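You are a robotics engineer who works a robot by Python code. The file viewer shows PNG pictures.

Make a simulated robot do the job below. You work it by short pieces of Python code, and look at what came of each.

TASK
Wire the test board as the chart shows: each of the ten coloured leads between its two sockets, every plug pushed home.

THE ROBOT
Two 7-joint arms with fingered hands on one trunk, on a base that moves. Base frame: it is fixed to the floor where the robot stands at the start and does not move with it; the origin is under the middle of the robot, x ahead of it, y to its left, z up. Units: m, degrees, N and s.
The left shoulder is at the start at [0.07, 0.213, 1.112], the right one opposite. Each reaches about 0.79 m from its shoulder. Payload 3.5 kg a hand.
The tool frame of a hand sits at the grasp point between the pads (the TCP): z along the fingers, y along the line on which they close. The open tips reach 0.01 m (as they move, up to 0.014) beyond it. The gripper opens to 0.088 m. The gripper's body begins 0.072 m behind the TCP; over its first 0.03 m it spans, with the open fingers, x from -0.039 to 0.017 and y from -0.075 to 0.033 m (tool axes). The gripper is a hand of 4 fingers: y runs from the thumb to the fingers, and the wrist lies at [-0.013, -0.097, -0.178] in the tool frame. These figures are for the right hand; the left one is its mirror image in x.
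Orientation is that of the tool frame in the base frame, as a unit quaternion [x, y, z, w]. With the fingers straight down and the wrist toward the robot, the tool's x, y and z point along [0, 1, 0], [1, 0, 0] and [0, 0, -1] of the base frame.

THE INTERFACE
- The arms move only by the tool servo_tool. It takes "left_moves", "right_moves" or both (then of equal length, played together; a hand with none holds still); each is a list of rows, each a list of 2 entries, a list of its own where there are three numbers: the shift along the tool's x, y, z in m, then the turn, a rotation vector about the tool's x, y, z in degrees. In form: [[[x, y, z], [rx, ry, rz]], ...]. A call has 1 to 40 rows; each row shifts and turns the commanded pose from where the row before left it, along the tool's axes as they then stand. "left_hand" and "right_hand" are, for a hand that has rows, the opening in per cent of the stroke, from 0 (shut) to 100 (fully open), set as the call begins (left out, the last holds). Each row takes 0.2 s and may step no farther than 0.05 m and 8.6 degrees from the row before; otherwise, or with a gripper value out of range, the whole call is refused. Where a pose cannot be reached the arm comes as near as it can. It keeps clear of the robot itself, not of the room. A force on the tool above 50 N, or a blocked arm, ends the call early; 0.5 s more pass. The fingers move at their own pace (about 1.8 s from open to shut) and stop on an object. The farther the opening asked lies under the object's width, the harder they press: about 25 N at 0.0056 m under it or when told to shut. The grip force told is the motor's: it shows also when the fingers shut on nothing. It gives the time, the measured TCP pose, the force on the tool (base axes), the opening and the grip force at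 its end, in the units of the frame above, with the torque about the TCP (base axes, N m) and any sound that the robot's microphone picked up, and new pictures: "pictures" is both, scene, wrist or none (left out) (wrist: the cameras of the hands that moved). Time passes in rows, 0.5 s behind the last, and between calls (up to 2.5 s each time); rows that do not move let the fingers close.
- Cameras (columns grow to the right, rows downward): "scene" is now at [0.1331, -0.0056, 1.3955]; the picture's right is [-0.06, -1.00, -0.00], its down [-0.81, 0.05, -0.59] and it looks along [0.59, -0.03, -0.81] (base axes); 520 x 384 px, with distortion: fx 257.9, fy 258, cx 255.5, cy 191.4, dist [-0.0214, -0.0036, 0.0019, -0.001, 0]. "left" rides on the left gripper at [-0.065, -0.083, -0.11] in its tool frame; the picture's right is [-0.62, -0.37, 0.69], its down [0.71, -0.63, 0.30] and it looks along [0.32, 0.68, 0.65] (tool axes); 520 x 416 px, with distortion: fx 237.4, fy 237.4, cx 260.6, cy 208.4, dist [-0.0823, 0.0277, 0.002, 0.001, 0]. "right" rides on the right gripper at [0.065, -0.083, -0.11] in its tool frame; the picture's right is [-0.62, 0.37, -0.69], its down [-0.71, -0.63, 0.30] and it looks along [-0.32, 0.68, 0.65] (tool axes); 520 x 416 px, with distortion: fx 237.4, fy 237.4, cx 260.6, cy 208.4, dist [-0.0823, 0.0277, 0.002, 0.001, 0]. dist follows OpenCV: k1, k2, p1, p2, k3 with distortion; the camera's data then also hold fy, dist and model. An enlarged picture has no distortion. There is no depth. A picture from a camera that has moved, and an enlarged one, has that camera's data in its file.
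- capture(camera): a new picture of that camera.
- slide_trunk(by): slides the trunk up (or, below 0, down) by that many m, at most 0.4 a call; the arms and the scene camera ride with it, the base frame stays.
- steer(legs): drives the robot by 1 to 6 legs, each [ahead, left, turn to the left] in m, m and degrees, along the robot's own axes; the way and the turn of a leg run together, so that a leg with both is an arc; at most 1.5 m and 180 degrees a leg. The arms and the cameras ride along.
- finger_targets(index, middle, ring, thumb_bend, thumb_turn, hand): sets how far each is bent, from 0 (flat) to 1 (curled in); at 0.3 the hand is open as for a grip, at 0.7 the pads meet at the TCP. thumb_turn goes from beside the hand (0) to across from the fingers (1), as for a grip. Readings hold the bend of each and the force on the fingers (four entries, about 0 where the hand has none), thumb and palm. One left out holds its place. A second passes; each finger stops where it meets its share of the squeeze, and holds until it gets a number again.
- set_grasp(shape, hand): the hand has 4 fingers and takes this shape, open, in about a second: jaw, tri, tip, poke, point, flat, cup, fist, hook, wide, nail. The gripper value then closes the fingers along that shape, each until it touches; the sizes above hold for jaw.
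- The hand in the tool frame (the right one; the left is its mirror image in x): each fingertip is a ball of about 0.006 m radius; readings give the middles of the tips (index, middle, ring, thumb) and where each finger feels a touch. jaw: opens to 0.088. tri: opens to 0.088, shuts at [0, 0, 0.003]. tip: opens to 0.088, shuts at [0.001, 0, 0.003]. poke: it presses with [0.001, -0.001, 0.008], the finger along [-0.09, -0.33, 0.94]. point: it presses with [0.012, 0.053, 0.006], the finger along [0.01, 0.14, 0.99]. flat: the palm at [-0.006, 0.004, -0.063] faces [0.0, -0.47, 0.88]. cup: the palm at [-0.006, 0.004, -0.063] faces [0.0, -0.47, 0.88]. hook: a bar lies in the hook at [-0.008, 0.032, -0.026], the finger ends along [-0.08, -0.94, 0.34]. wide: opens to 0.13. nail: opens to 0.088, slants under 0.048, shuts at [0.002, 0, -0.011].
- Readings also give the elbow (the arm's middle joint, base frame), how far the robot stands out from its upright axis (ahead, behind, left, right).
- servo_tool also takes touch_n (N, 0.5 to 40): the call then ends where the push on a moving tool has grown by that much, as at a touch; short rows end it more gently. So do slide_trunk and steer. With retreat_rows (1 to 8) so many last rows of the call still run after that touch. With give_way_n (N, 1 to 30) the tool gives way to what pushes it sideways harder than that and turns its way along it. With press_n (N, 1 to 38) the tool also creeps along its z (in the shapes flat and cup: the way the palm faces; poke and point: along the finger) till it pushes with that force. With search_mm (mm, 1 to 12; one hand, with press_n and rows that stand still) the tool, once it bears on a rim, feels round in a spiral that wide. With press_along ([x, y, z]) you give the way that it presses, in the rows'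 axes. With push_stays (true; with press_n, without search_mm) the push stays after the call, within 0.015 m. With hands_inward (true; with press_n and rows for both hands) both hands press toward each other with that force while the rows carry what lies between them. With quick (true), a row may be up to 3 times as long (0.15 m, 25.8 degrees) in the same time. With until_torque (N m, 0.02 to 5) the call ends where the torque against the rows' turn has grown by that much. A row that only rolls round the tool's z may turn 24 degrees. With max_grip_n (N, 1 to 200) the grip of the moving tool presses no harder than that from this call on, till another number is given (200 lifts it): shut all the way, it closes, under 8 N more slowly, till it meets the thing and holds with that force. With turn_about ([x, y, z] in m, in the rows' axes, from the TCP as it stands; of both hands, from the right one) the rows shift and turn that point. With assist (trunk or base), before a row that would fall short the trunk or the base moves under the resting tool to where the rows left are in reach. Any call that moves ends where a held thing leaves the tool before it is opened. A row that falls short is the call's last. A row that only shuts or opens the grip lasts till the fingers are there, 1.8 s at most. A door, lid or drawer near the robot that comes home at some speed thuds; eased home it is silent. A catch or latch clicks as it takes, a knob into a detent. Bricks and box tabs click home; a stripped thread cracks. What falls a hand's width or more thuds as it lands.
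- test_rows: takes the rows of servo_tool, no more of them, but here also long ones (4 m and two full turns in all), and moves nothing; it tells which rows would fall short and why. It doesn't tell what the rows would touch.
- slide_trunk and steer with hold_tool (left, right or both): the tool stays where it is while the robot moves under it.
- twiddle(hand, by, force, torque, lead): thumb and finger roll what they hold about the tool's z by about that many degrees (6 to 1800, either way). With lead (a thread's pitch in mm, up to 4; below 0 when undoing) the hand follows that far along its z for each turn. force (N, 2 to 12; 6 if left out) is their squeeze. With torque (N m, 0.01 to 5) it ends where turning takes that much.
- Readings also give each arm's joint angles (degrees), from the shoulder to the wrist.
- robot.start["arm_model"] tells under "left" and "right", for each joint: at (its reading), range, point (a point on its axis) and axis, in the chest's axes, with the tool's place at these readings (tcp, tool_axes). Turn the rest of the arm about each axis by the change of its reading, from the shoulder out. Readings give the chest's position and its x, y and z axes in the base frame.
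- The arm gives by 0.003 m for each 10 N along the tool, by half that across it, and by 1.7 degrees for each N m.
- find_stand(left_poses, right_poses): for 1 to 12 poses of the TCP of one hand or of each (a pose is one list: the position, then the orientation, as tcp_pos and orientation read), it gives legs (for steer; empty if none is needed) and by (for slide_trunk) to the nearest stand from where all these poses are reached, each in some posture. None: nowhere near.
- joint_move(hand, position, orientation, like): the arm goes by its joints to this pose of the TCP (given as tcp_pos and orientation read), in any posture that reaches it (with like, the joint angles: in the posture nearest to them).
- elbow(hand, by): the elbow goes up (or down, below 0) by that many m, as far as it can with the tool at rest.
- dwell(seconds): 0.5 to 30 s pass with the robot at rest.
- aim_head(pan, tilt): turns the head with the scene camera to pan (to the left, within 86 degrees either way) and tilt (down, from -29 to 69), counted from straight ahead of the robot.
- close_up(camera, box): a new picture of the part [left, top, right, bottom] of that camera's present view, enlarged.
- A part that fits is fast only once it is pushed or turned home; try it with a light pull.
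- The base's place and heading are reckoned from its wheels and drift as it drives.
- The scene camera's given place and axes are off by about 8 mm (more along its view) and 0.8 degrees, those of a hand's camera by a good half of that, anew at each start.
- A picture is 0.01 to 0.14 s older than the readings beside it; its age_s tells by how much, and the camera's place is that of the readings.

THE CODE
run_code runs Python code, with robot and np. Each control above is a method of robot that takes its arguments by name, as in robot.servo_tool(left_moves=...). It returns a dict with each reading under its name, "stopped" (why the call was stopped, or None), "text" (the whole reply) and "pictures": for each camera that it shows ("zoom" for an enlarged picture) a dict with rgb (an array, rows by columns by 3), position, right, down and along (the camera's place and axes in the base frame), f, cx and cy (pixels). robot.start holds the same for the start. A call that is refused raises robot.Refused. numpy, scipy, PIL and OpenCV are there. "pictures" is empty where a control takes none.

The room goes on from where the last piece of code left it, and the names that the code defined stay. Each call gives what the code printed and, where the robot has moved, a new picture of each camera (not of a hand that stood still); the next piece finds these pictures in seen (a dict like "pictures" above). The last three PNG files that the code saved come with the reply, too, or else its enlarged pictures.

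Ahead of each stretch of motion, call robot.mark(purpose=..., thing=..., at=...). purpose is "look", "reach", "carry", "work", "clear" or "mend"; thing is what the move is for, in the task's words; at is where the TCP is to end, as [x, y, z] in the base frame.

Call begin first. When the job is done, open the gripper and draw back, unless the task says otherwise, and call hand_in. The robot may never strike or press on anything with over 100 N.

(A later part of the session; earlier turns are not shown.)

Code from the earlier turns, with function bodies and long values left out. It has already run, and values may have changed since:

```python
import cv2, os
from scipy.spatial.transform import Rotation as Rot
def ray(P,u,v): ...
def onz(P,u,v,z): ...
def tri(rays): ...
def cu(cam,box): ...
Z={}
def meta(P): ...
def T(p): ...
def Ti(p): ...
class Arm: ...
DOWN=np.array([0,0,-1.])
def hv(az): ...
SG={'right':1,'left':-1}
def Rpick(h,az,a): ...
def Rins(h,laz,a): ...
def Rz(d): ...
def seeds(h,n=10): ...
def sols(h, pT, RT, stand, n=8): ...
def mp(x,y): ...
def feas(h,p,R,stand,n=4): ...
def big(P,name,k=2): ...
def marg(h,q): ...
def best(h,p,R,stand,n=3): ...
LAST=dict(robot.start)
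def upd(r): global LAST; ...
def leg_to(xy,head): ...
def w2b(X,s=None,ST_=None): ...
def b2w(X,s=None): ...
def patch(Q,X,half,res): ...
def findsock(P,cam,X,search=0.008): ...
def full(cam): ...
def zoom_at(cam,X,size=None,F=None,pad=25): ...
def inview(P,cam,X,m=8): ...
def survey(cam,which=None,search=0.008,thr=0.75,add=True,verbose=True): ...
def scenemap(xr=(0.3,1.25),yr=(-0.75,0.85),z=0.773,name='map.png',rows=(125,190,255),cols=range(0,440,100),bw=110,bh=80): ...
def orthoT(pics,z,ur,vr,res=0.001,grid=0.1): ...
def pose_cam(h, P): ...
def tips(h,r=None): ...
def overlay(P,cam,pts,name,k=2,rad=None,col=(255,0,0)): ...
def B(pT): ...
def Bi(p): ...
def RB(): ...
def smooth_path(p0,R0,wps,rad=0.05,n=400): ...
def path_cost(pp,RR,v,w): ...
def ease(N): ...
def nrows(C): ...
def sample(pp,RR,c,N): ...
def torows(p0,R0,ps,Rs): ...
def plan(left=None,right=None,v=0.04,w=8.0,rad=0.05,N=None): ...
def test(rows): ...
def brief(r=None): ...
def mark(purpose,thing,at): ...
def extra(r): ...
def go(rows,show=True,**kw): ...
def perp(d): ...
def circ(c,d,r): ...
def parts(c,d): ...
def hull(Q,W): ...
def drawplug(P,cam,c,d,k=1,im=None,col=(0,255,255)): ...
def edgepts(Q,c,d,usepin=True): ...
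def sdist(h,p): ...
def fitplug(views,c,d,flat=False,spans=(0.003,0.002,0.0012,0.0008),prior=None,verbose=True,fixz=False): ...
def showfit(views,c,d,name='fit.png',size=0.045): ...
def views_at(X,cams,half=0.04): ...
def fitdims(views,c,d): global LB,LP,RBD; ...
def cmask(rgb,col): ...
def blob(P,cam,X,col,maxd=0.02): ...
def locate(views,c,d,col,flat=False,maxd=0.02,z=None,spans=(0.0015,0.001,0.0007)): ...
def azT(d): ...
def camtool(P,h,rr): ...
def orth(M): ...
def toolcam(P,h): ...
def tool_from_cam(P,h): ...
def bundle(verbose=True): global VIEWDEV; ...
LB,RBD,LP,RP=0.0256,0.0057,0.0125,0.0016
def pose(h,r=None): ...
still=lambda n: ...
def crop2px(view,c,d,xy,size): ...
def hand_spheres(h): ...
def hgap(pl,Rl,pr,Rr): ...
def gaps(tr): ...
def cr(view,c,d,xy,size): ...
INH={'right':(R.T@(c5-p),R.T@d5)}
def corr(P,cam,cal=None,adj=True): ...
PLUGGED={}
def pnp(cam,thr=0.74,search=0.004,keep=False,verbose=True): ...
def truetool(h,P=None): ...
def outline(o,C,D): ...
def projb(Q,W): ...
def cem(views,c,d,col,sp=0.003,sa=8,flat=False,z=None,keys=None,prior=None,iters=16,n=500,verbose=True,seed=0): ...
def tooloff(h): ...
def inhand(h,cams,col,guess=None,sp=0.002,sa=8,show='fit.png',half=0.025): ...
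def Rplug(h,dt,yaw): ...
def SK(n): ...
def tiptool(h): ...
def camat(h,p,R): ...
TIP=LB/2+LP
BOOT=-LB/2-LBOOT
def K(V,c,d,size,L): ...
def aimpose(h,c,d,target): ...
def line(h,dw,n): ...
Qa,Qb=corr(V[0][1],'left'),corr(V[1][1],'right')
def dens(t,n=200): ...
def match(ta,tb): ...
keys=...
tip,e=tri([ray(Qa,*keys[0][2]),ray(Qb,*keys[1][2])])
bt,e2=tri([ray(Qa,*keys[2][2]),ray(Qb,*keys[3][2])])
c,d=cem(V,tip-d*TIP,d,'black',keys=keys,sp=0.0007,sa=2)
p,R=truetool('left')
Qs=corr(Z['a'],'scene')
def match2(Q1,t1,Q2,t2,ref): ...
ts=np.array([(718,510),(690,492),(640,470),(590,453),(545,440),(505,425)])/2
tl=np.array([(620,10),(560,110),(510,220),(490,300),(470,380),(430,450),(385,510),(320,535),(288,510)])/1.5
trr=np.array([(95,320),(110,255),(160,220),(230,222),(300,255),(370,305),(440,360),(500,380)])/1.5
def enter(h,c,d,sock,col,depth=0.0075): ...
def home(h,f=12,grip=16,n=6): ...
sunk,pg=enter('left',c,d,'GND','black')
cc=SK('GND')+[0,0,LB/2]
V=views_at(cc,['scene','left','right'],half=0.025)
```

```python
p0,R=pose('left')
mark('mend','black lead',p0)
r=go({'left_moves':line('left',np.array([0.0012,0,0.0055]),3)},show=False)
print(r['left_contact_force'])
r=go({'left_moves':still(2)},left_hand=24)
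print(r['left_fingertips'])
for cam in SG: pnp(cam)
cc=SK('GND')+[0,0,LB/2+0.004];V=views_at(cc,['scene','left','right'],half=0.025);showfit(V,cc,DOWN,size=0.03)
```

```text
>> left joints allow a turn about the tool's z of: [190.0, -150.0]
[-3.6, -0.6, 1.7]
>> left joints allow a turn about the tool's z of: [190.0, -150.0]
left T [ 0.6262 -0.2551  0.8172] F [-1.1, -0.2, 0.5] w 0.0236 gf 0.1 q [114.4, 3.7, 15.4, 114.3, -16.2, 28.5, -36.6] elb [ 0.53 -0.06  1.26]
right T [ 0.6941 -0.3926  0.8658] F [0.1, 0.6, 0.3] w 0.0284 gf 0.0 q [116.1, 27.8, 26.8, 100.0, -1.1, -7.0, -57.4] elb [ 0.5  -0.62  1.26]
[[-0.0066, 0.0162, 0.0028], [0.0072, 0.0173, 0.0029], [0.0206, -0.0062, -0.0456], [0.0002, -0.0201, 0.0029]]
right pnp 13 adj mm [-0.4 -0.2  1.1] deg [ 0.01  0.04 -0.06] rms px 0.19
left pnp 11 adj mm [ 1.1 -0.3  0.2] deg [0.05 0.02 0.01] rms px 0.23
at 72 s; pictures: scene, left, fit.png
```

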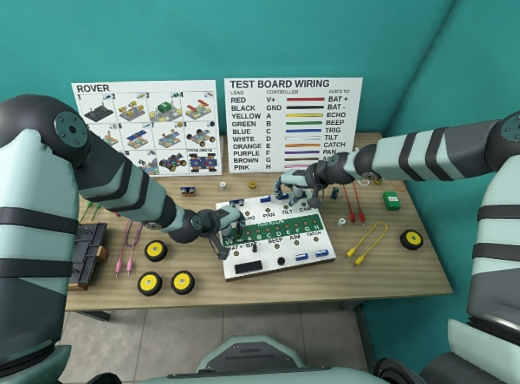

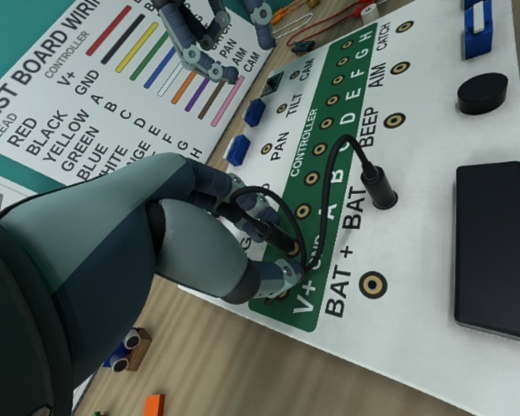

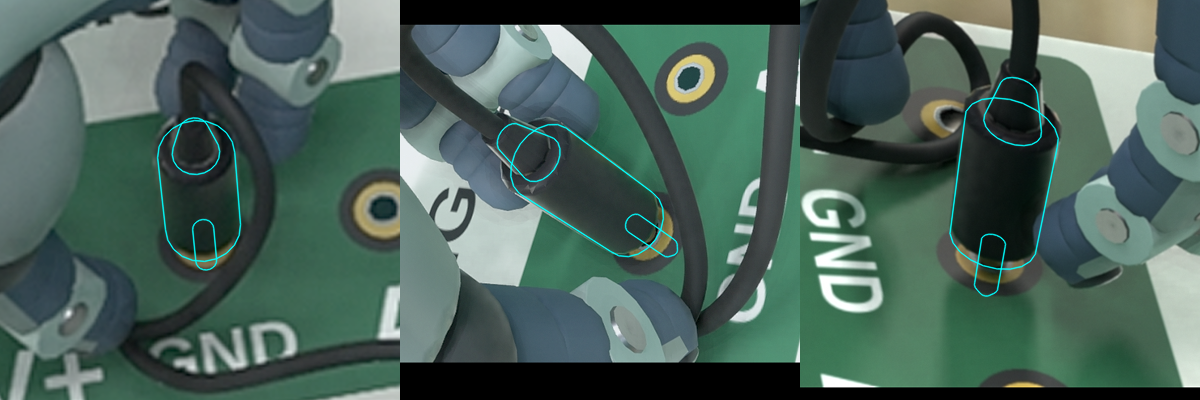

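```python
cc,dd=cem(V,SK('GND')+[0,0,LB/2+0.006],DOWN,'black',sp=0.001,sa=2);print(RB().T@(cc-SK('GND'))*1000)
dt=np.array([0.04,-0.12,0.99]);dt/=np.linalg.norm(dt)
Rg=Rplug('left',dt,-35)
gp=SK('GND')+[0,0,(cc-SK('GND'))[2]+LB/2-0.008]
tg=gp-Rg@np.array([0,0.0,0.003])-tooloff('left')
rows,tr=plan(left=[(tg,Rg)],v=0.004,w=3)
mark('mend','black lead',tg)
r=go(rows,show=False)
r=go({'left_moves':still(2)},left_hand=5,max_grip_n=25)
print(r['left_fingertips'],r['left_finger forces'])
V=views_at(cc,['scene','left','right'],half=0.025);showfit(V,cc,DOWN,size=0.03)
```

```text
cem [11.4, 24.6, 25.9] T [ 0.6275 -0.2593  0.8156] dirT [ 0.019 -0.001 -1.   ]
[-0.0705  0.0299 19.0299]
>> left joints allow a turn about the tool's z of: [150.0, -140.0]
>> left joints allow a turn about the tool's z of: [150.0, -140.0]
left T [ 0.6277 -0.2571  0.8239] F [-3.0, 1.9, -1.3] w 0.0038 gf 6.2 q [116.5, -0.8, 17.3, 117.6, -10.0, 37.2, -34.4] elb [ 0.52 -0.08  1.27]
right T [ 0.6939 -0.3923  0.866 ] F [-0.9, 0.1, -0.4] w 0.0284 gf 0.1 q [116.0, 27.8, 26.8, 99.9, -1.1, -7.0, -57.4] elb [ 0.5  -0.62  1.26]
[[-0.0081, 0.0104, 0.0039], [0.0088, 0.0019, -0.0004], [0.0208, -0.006, -0.0509], [-0.0003, -0.0063, 0.002]] [7.9, 6.3, 0.0, 0.0, 9.0, 0.1]
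at 75 s; pictures: scene, left, fit.png
```

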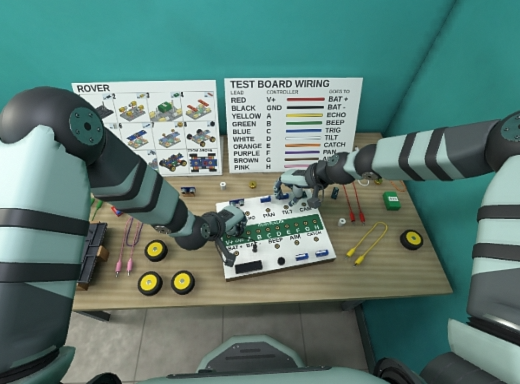

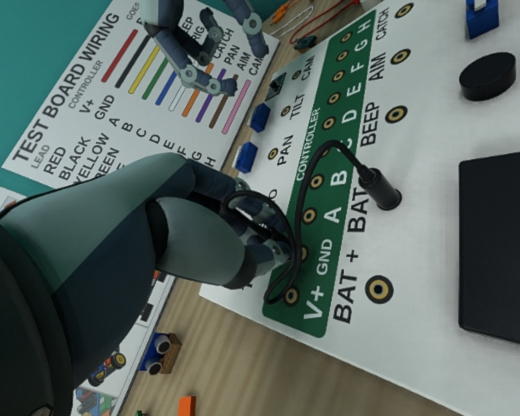

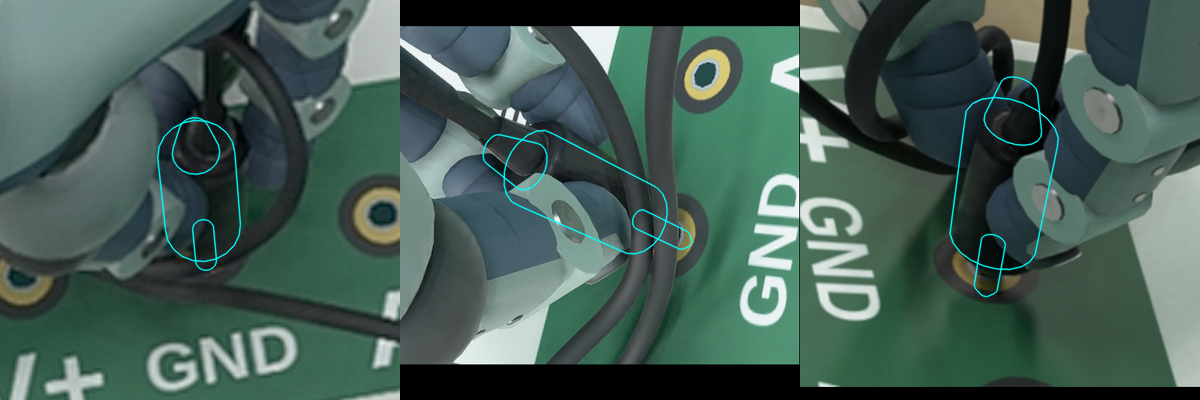

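```python
r=go({'left_moves':line('left',RB()@np.array([-0.002,0.0034,0]),2)+still(3)},show=False)
print(r['left_contact_force'],r['left_fingertips'],r['left_finger forces'])
V=views_at(cc,['scene','left','right'],half=0.025);showfit(V,cc,DOWN,size=0.03)
```

```text
>> left joints allow a turn about the tool's z of: [150.0, -150.0]
[0.4, 0.3, 1.6] [[-0.0093, 0.0115, 0.0039], [0.0066, 0.0045, 0.001], [0.0211, -0.0065, -0.048], [0.0, -0.0077, 0.0015]] [3.9, 3.8, 0.0, 0.0, 0.2, 0.1]
at 76 s; pictures: scene, fit.png
```

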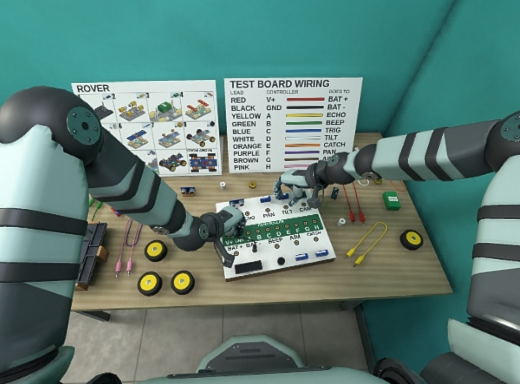

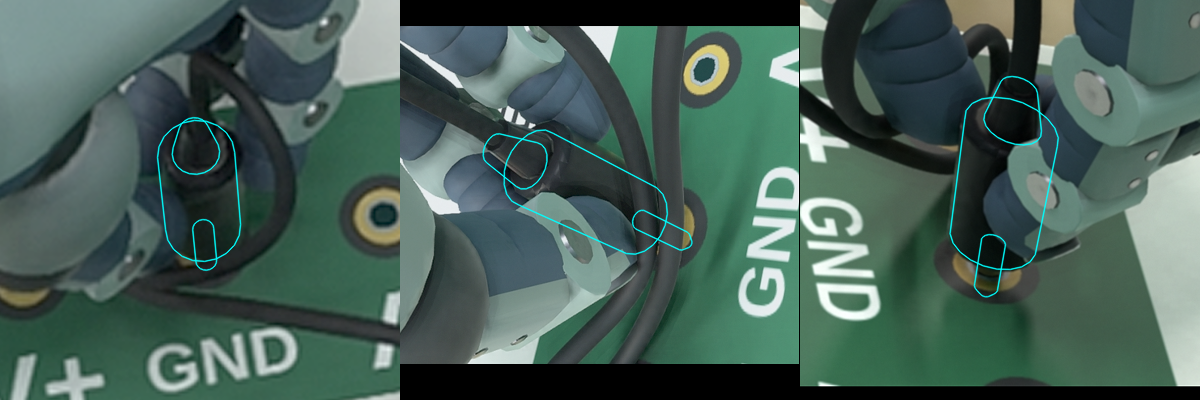

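```python
p0,R=pose('left')
mark('work','black lead',p0+[0,0,-0.006])
r=go({'left_moves':still(7)},left_hand=1.5,press_n=12,press_along=[float(x) for x in R.T@DOWN],max_grip_n=14)
print('moved',(pose('left')[0]-p0)*1000,r['left_fingertips'],r['left_finger forces'])
cc=SK('GND')+[0,0,LB/2];V=views_at(cc,['scene','left','right'],half=0.025);showfit(V,cc,DOWN,size=0.03)
```

```text
>> left joints allow a turn about the tool's z of: [150.0, -150.0]
left T [ 0.6247 -0.2559  0.8161] F [-2.7, 1.5, 8.9] w 0.0029 gf 14.3 q [115.0, -0.5, 16.5, 117.1, -11.6, 38.1, -36.1] elb [ 0.53 -0.08  1.26]
right T [ 0.6935 -0.3925  0.866 ] F [-0.7, 0.0, 0.3] w 0.0284 gf 0.0 q [115.9, 27.7, 26.8, 99.8, -1.1, -7.1, -57.3] elb [ 0.5  -0.62  1.26]
moved [ 0.1 -1.4 -8.6] [[-0.0088, 0.011, 0.0036], [0.0068, 0.0011, -0.0006], [0.021, -0.0031, -0.056], [0.0004, -0.0037, 0.001]] [10.5, 8.5, 0.1, 0.1, 14.0, 0.0]
at 79 s; pictures: scene, left, fit.png
```

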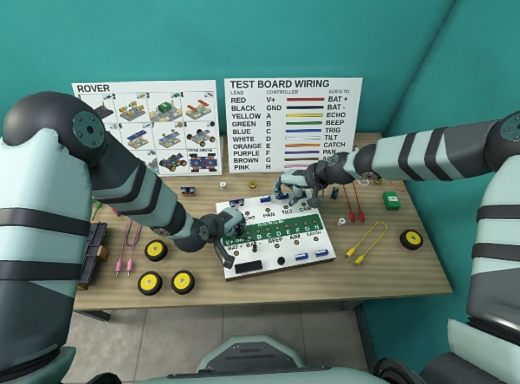

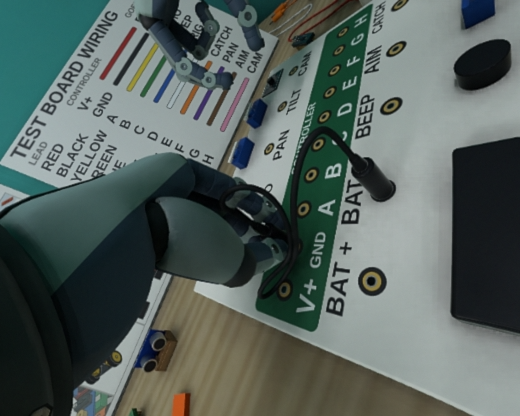

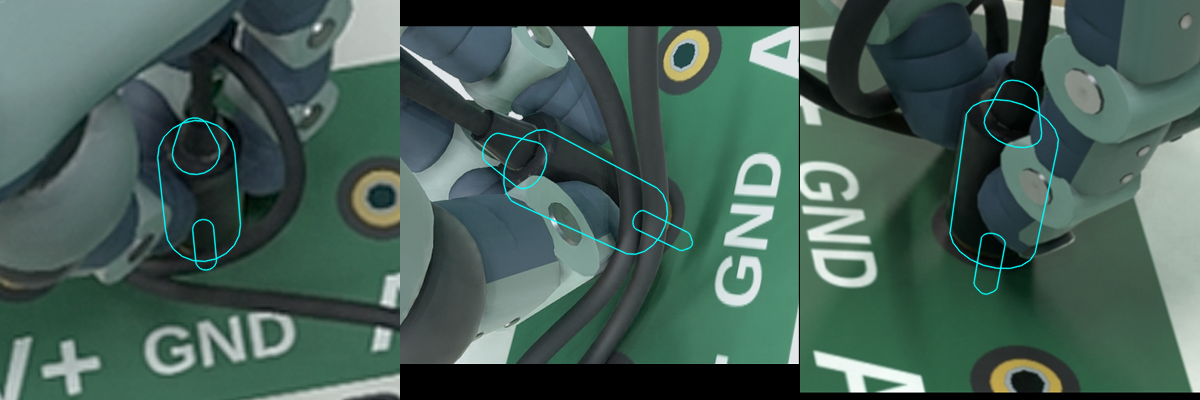

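```python
p0,R=pose('left')
r=go({'left_moves':line('left',np.array([-0.0019,0.0012,0]),3)+still(5)},press_n=14,press_along=[float(x) for x in R.T@DOWN])
print('moved',(pose('left')[0]-p0)*1000,r['left_fingertips'],r['left_finger forces'])
V=views_at(cc,['scene','left','right'],half=0.025);showfit(V,cc,DOWN,size=0.03)
```

```text
>> left joints allow a turn about the tool's z of: [160.0, -160.0]
>> heard: snap
left T [ 0.6244 -0.2551  0.8139] F [-0.4, 1.5, 12.8] w 0.0032 gf 14.0 q [114.1, -0.3, 16.1, 116.9, -12.5, 38.8, -36.9] elb [ 0.53 -0.08  1.25]
right T [ 0.6934 -0.3927  0.8661] F [-0.3, -0.4, 0.3] w 0.0284 gf 0.0 q [115.9, 27.7, 26.8, 99.7, -1.1, -7.2, -57.3] elb [ 0.5  -0.62  1.26]
moved [-0.5  0.7 -2.2] [[-0.0084, 0.0121, 0.0043], [0.0068, 0.0011, -0.0006], [0.021, -0.0031, -0.056], [0.0004, -0.0037, 0.001]] [11.7, 8.9, 0.1, 0.0, 14.5, 0.0]
at 81 s; pictures: scene, left, fit.png
```

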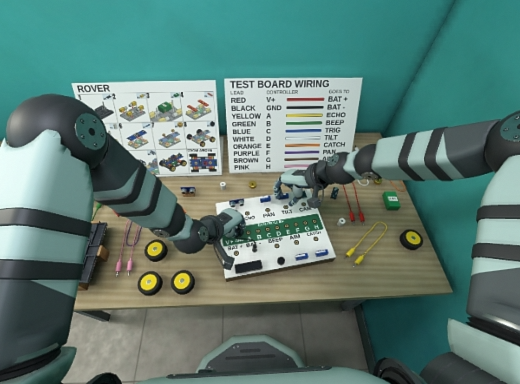

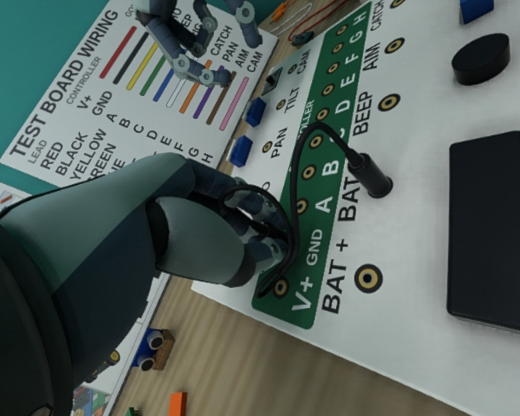

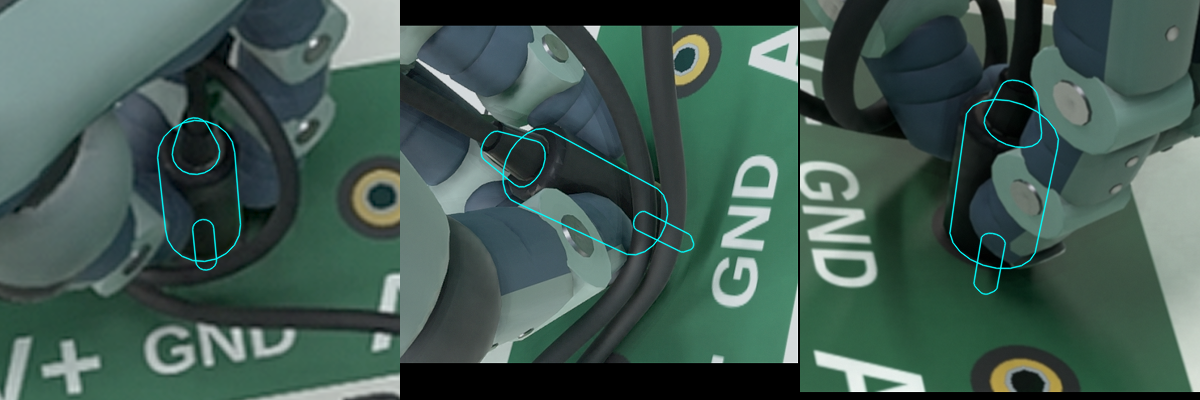

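```python
PLUGGED['GND']='black'
p,R=pose('left')
mark('clear','black lead',B([0.62,-0.15,0.93]))
r=go({'left_moves':line('left',[0,0,0.0065],2)},show=False);print(r['left_contact_force'])
# red plugs from the head and right cameras
pnp('right')
cr0=B([0.685,-0.603,0.7665]);V=views_at(cr0,['scene','left']);
rows,tr=plan(left=[(p+RB()@np.array([0.003,0.008,0.035]),R),(B([0.63,-0.20,0.90]),R),(B([0.62,-0.15,0.93]),RB()@Rins('left',70,75))],v=0.03,rad=0.02)
rows['left_moves']=still(3)+rows['left_moves']
r=go(rows,left_hand=24)
Z['a']=zoom_at('scene',SK('A')+[0,0,0.02],size=100);big(Z['a'],'a.png')
```

```text
>> left joints allow a turn about the tool's z of: [150.0, -250.0]
[0.9, -0.7, 3.1]
right pnp 13 adj mm [ 0.3 -0.4  0.4] deg [-0.06  0.06 -0.06] rms px 0.16
not in view left
>> left joints allow a turn about the tool's z of: [190.0, -240.0]
left T [ 0.6191 -0.1485  0.9304] F [-0.5, -0.4, 0.4] w 0.0223 gf 0.0 q [141.5, 18.0, 3.7, 129.6, -13.7, 14.8, -27.6] elb [0.45 0.02 1.37]
right T [ 0.6941 -0.3922  0.8658] F [0.5, 0.3, 0.4] w 0.0284 gf 0.1 q [116.0, 27.8, 26.8, 99.9, -1.1, -7.1, -57.3] elb [ 0.5  -0.62  1.26]
at 85 s; pictures: scene, left, a.png
```

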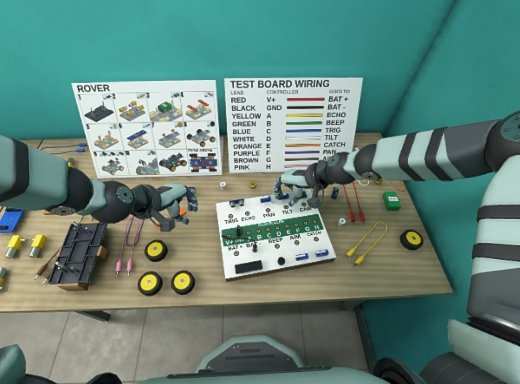

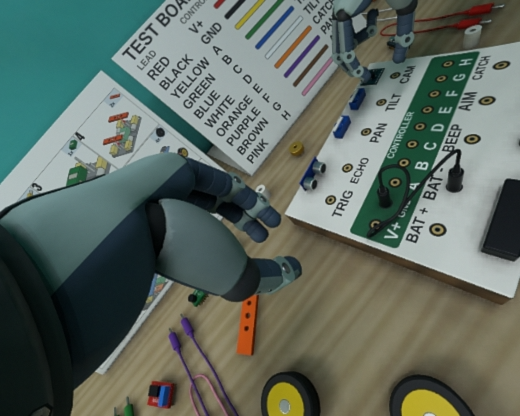

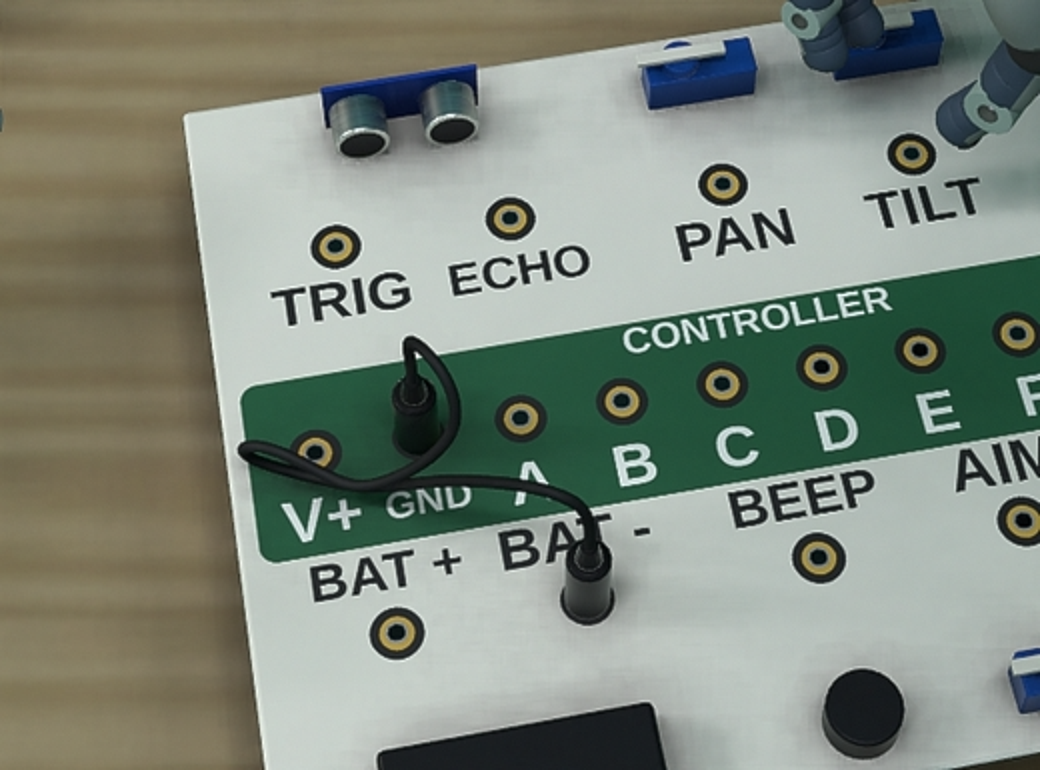

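```python
pnp('left')
Z['b']=cu('left',[345,140,475,250]);Z['c']=cu('right',[10,40,150,200])
big(Z['b'],'a.png');big(Z['c'],'b.png')
V=views_at(cr0,['scene'])
RED=[]
for g in ([0.685,-0.603,0.7665],[0.683,-0.633,0.7665]):
    RED.append(cem(V,B(g),RB()@hv(175),'red',sp=0.004,sa=4,flat=True,z=0.7665))
showfit(V,*RED[0])
```

```text
left pnp 17 adj mm [ 0.1 -1.2 -0.3] deg [0.08 0.04 0.  ] rms px 0.11
cem [33.3] T [ 0.6856 -0.6086  0.7665] dirT [-0.998  0.059  0.   ]
cem [32.6] T [ 0.6838 -0.6384  0.7665] dirT [-0.999  0.052  0.   ]
at 85 s; pictures: a.png, b.png, fit.png
```

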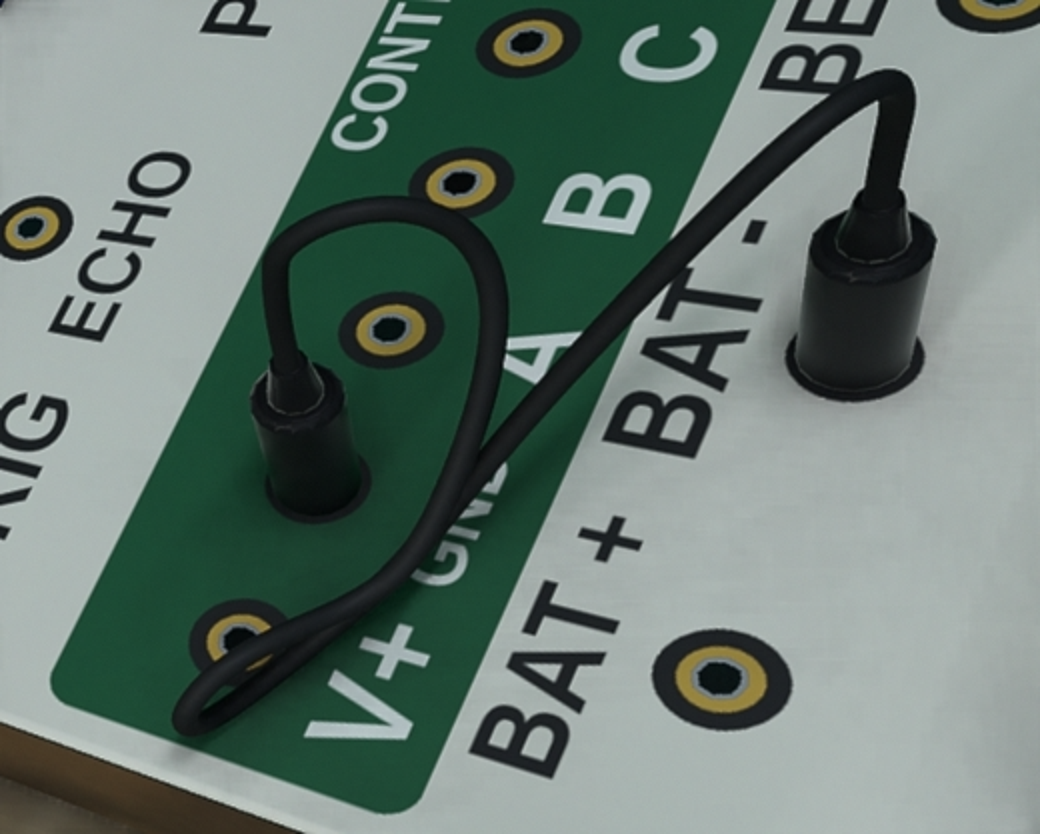

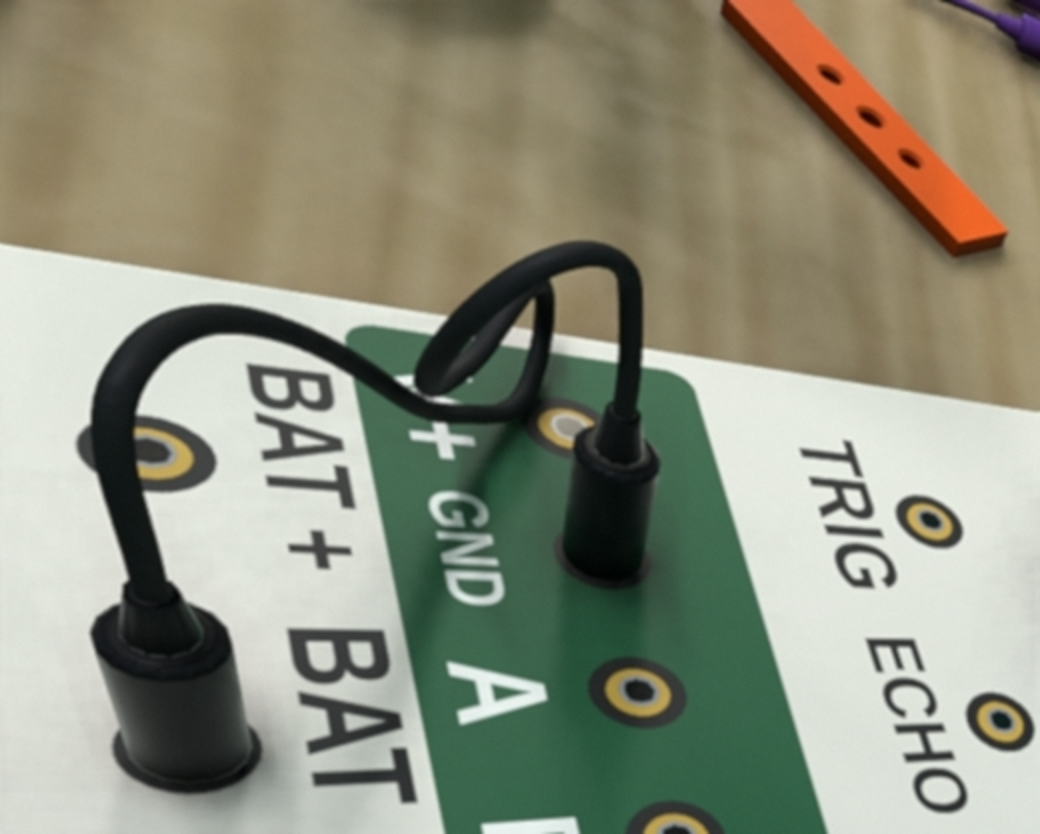

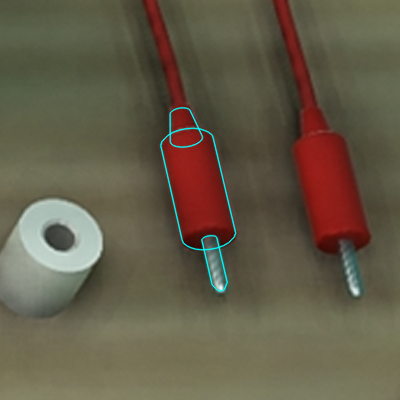

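```python
ZP=0.7665
def pickpose(h,c,d,a=0,flip=True,fwd=0.0):
    Rg=RB()@Rpick(h,azT(d)+(180 if flip else 0),a)
    return c+d*fwd-Rg@np.array([0,0,0.003])+[0,0,0.0008],Rg
def tiptxt(h): return np.round(np.array(LAST[h+'_fingertips'])[[0,3]]*1000,1).tolist()
def extra(r):
    for l in r['text'].split('\n'):
        if not l.startswith(('left_','right_','time_s','trunk travel','robot x','stands out','chest','head pan','left joints allow','right joints allow','stopped in row')): print('>>',l)
def test(rows):
    r=robot.test_rows(**rows);t=r['text'].split('\n');print('TEST:',' '.join(l for l in t if 'fingertips at' not in l));return 'every row is in reach' in r['text']
c,d=RED[1]
tg,Rg=pickpose('right',c,d)
mark('reach','red lead',tg)
upd(robot.set_grasp(shape='tip',hand='right'));upd(robot.set_grasp(shape='tip',hand='left'))
p,R=pose('right')
rows,tr=plan(right=[(B([0.69,-0.55,0.875]),None),(tg+[0,0,0.06],Rg),(tg+[0,0,0.014],Rg)],v=0.035)
rows,tr=plan(right=[(tg+[0,0,0.09],Rg),(tg+[0,0,0.014],Rg)],v=0.035,rad=0.06)
assert test(rows)
r=go(rows,right_hand=24);print(tiptxt('right'))
V=views_at(c,['scene','right'],half=0.025);c,d=cem(V,c,d,'red',sp=0.002,sa=3,flat=True);showfit(V,c,d)
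p,R=pose('right');print('plug in tool',R.T@(c-p),R.T@d)
```

```text
TEST: every row is in reach
left T [ 0.6183 -0.1482  0.9297] F [0.6, 0.3, 1.1] w 0.077 gf 0.0 q [141.5, 17.9, 3.7, 129.6, -13.7, 14.9, -27.7] elb [0.45 0.02 1.36]
right T [ 0.6847 -0.6386  0.7826] F [-0.9, -1.0, 0.6] w 0.0211 gf 0.2 q [95.2, 40.6, 13.6, 57.2, -25.3, -56.2, -104.3] elb [ 0.48 -0.68  1.16]
[[0.2, 15.8, 2.8], [0.6, -17.4, 1.9]]
cem [32.4, 30.3] T [ 0.6844 -0.6395  0.7645] dirT [-0.998  0.058  0.   ]
plug in tool [ 0.0002 -0.001   0.0181] [0.9999 0.0086 0.0051]
at 91 s; pictures: scene, right, left, fit.png
```

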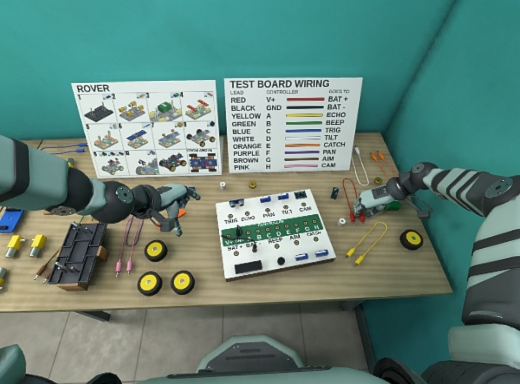

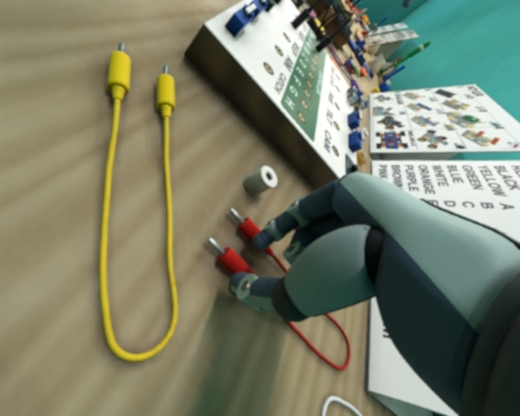

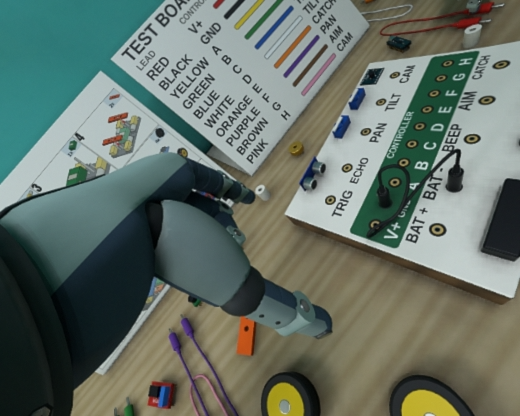

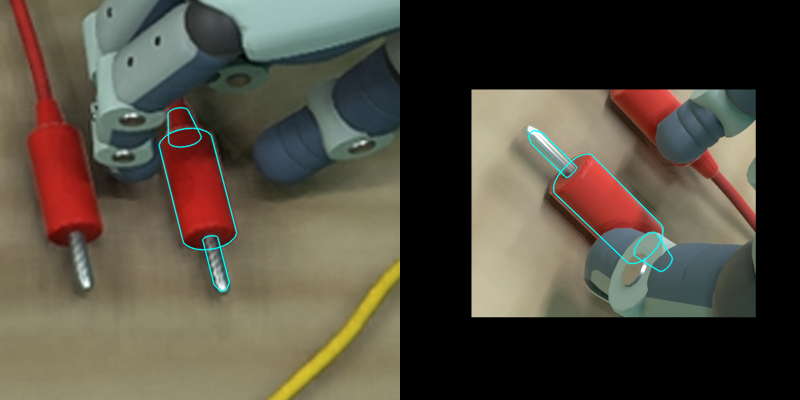

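```python
def grab_table(h,c,d,col,Rg,grip=10,fwd=0.0):
    mid=np.array([0,-0.0005,0.003]);tg=c+d*fwd-Rg@mid;tg[2]=ZP+0.0008-(Rg@mid)[2]
    rows,tr=plan(**{h:[(tg,Rg)]},v=0.006)
    mark('reach',col+' lead',tg)
    r=go(rows,show=False);print('down F',r[h+'_contact_force'],r[h+'_finger forces'],Bi(pose(h)[0]))
    r=go({h+'_moves':still(1)},show=False,max_grip_n=grip,**{h+'_hand':0})
    print('shut w',r[h+'_grip_width'],'F',r[h+'_contact_force'],r[h+'_finger forces'],tiptxt(h))
grab_table('right',c,d,'red',Rg)
V=views_at(c,['scene','right'],half=0.025);showfit(V,c,d,size=0.03)
```

```text
down F [-0.5, 0.6, -0.2] [0.0, 0.1, 0.1, 0.1, 0.0, 0.0] [ 0.6847 -0.6365  0.7708]
shut w 0.0078 F [-0.8, 0.8, -0.7] [9.5, 0.1, 0.0, 0.0, 9.7, 0.1] [[0.8, 8.9, 3.5], [-1.3, -10.5, 1.7]]
at 96 s; pictures: scene, right, fit.png
```

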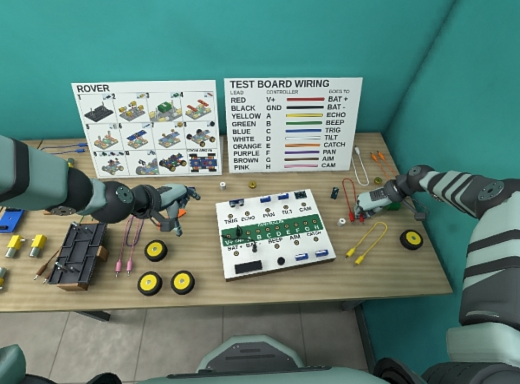

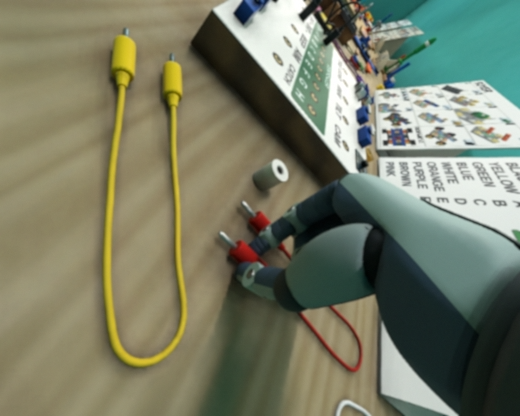

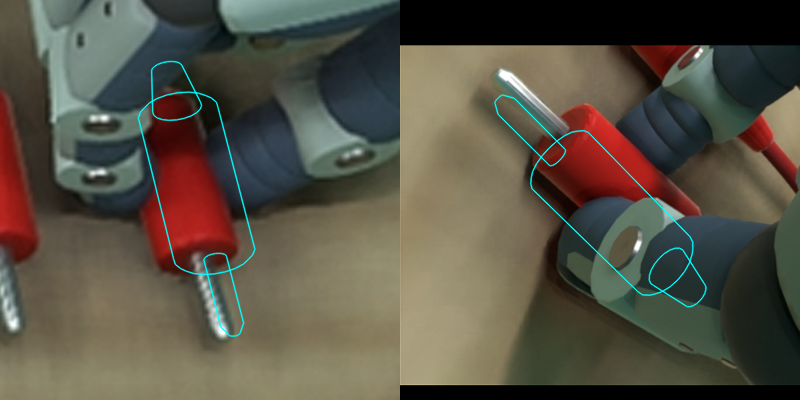

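```python
p,R=pose('right')
top=B([0.62,-0.36,1.17])
Rlb=RB()@Rins('left',90-30,75)
pl,Rl=pose('left')
rows,tr=plan(right=[(p+[0,0,0.04],R),(B([0.645,-0.625,1.0]),R),(B([0.64,-0.61,1.15]),R),(top,R)],left=[(B([0.69,-0.275,0.905]),Rlb)],v=0.03,rad=0.06);print(len(rows['left_moves']),gaps(tr).min());assert test(rows)
mark('carry','red lead',top)
r=go(rows,left_hand=28)
```

```text
24 0.13139361464152377
TEST: every row is in reach
left T [ 0.6911 -0.2767  0.9061] F [-0.4, 0.3, -0.4] w 0.0221 gf 0.1 q [126.8, 1.3, 18.5, 103.7, -10.1, 5.6, -17.3] elb [ 0.5  -0.07  1.32]
right T [ 0.6174 -0.3593  1.1699] F [0.8, 0.6, -0.9] w 0.0078 gf 10.0 q [159.3, 23.1, 27.0, 101.5, -9.0, -54.3, -62.5] elb [ 0.37 -0.6   1.41]
at 104 s; pictures: scene, right, left
```

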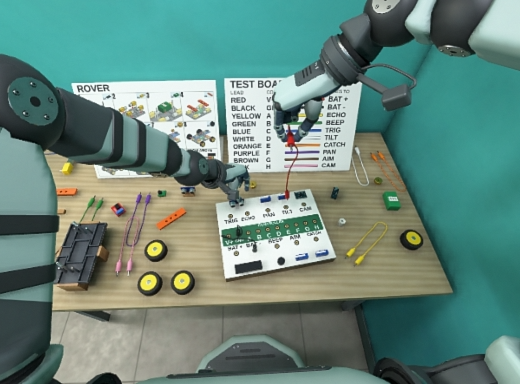

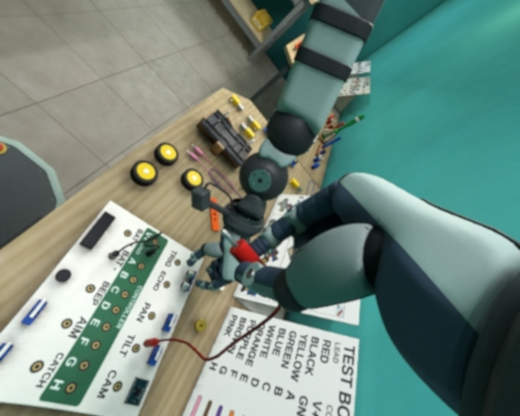

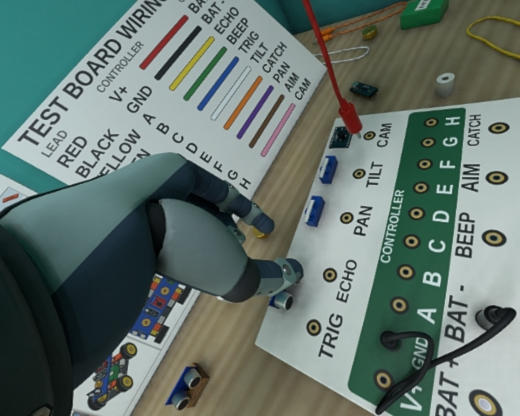

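```python
def findhang(col,guess,cams=('scene','left','right'),maxd=0.07,show='fit.png',d0=DOWN):
    for cam in cams:
        if cam!='scene': pnp(cam,verbose=False)
    V=views_at(guess,cams,half=maxd*0.9);rs=[];use=[]
    for cam,P in V:
        b=blob(P,cam,guess,col,maxd)
        if b is None: print('no blob',cam);continue
        rs.append(ray(corr(P,cam),*b[0]));use.append(cam)
    c,e=tri(rs);print('blob',np.round(Bi(c),4),'miss',np.round(np.array(e)*1000,1))
    V=views_at(c,use,half=0.025);c,d=cem(V,c,d0,col,sp=0.002,sa=7)
    if show: showfit(V,c,d,show,size=0.03)
    return c,d,V
c,d,V=findhang('red',B([0.69,-0.39,0.88]))
```

```text
blob [ 0.6875 -0.3605  0.8881] miss [1.4 0.9 2.3]
cem [24.6, 35.1, 23.4] T [ 0.6869 -0.3612  0.8855] dirT [-0.045 -0.004 -0.999]
at 106 s; pictures: fit.png
```

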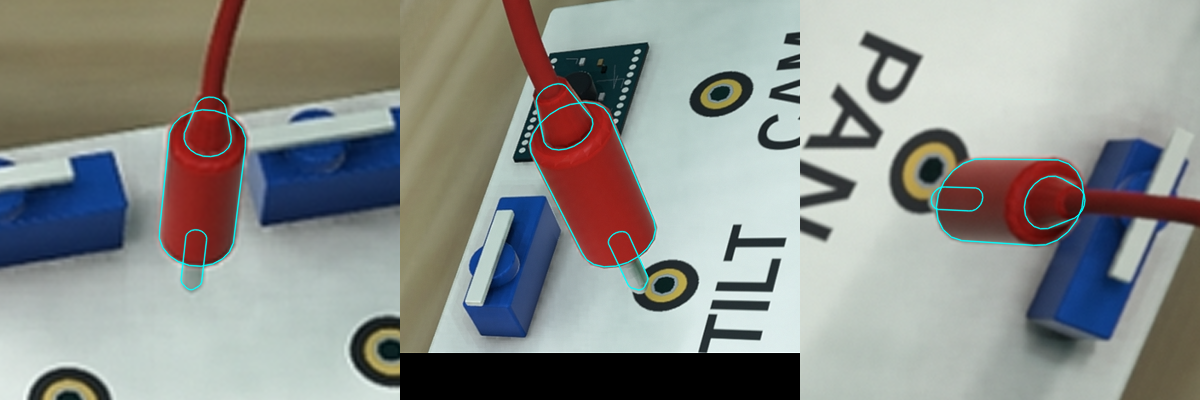

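```python
def Ralign(h,dt,dw,yaw):
    R0=RB()@Rz(yaw)@np.array([[0,1,0],[1,0,0],[0,0,-1.]]).T
    w=R0@dt;ax=np.cross(w,dw);ang=np.arctan2(np.linalg.norm(ax),w@dw)
    return Rot.from_rotvec(ax/max(np.linalg.norm(ax),1e-9)*ang).as_matrix()@R0
def unit(v): v=np.array(v,float);return v/np.linalg.norm(v)
DT={'left':unit([0.26,-0.07,0.963]),'right':unit([-0.26,-0.07,0.963])}
GC={'left':np.array([-0.0002,0,0.003]),'right':np.array([0.0002,0,0.003])}
GD=0.011
def air_in(h,c,d,col,yaw,opening=28,back=0.025,v=0.02):
    Rg=Ralign(h,DT[h],d,yaw);gp=c-d*(LB/2-GD);tg=gp-Rg@GC[h]-tooloff(h)
    xin=Rg[:,0]*SG[h];xin[2]=0;xin=unit(xin)
    rows,tr=plan(**{h:[(tg-xin*back,Rg),(tg,Rg)]},v=v,rad=0.02);print('rows',len(rows[h+'_moves']),'gap',round(gaps(tr).min(),3));assert test(rows)
    mark('reach',col+' lead',tg)
    go(rows,show=False,**{h+'_hand':opening});return Rg
def air_check(h,c,d,col,cams):
    for cam in cams:
        if cam!='scene': pnp(cam,verbose=False)
    V=views_at(c,cams,half=0.025);c,d=cem(V,c,d,col,sp=0.0015,sa=3);showfit(V,c,d,size=0.03)
    p,R=truetool(h);g=R.T@(c-d*(LB/2-GD)-p);dt=R.T@d;ft=np.array(LAST[h+'_fingertips'])
    print('grip point in tool mm',np.round(g*1000,1),'d',dt,'tips',tiptxt(h));return c,d,g
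Rg=air_in('left',c,d,'red',-30)
c,d,g=air_check('left',c,d,'red',['scene','left','right'])
```

```text
rows 8 gap 0.092
TEST: every row is in reach
cem [8.2, 23.5, 17.1] T [ 0.6872 -0.3605  0.8861] dirT [ 0.04  -0.083 -0.996]
grip point in tool mm [0.6 0.1 2.7] d [0.2364 0.0406 0.9708] tips [[0.3, 17.9, 4.2], [-0.1, -18.6, 3.2]]
at 108 s; pictures: scene, left, fit.png
```

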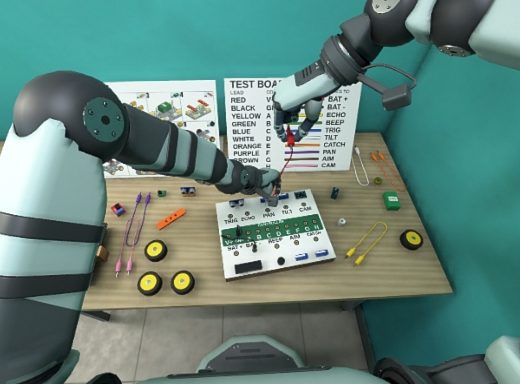

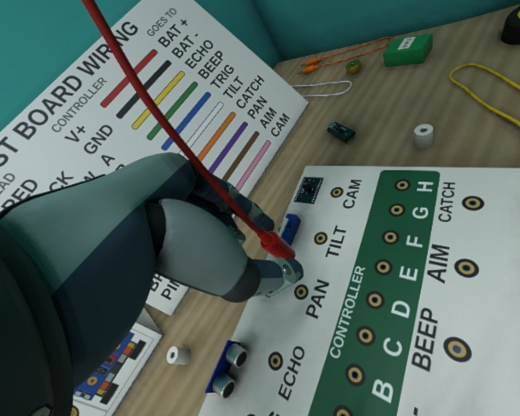

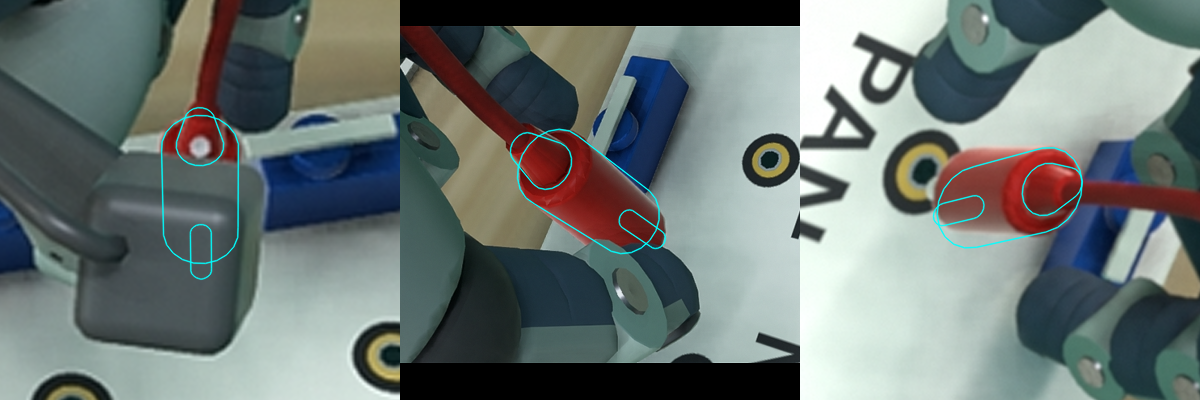

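```python
def cmask(rgb,col):
    hsv=cv2.cvtColor(cv2.GaussianBlur(np.ascontiguousarray(rgb),(0,0),0.8),cv2.COLOR_RGB2HSV).astype(float);H,S_,V_=hsv[...,0]*2,hsv[...,1]/255,hsv[...,2]/255
    def hue(a,w): return np.abs((H-a+180)%360-180)<w
    return {'black':(V_<0.2)&(S_<0.45),'red':hue(0,14)&(S_>0.25)&(V_>0.12),'yellow':(hue(54,9)&(S_>0.58)|hue(57,7)&(S_>0.3))&(V_>0.25),'green':hue(122,20)&(S_>0.3)&(V_>0.12),
            'blue':hue(220,12)&(S_>0.55)&(V_>0.2),'white':(S_<0.13)&(V_>0.5),'orange':hue(26,9)&(S_>0.62)&(V_>0.25),'purple':hue(268,18)&(S_>0.2)&(V_>0.12),
            'brown':hue(25,10)&(S_>0.45)&(V_>0.12)&(V_<0.65),'pink':hue(335,24)&(S_>0.12)&(V_>0.3)}[col]
def air_close(h,grip=12):
    r=go({h+'_moves':still(1)},show=False,max_grip_n=grip,**{h+'_hand':0})
    print('shut w',r[h+'_grip_width'],r[h+'_finger forces'],tiptxt(h))
    INH[h]=(GC[h]+DT[h]*(LB/2-GD),DT[h].copy())
air_close('left')
c,d,V=inhand('left',['left','right'],'red',sp=0.001,sa=5)
```

```text
shut w 0.0033 [10.5, 0.0, 0.0, 0.0, 10.1, 0.1] [[-0.4, 8.5, 3.6], [2.0, -10.1, 2.2]]
cem [20.9, 21.9] T [ 0.6873 -0.3586  0.8865] dirT [-0.018  0.    -1.   ]
left in hand c [ 0.0027 -0.0006  0.0035] d [ 0.2785 -0.0506  0.9591] tip [ 0.0097 -0.0019  0.0278] depth from rear mm 11.7
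at 110 s; pictures: scene, left, fit.png
```

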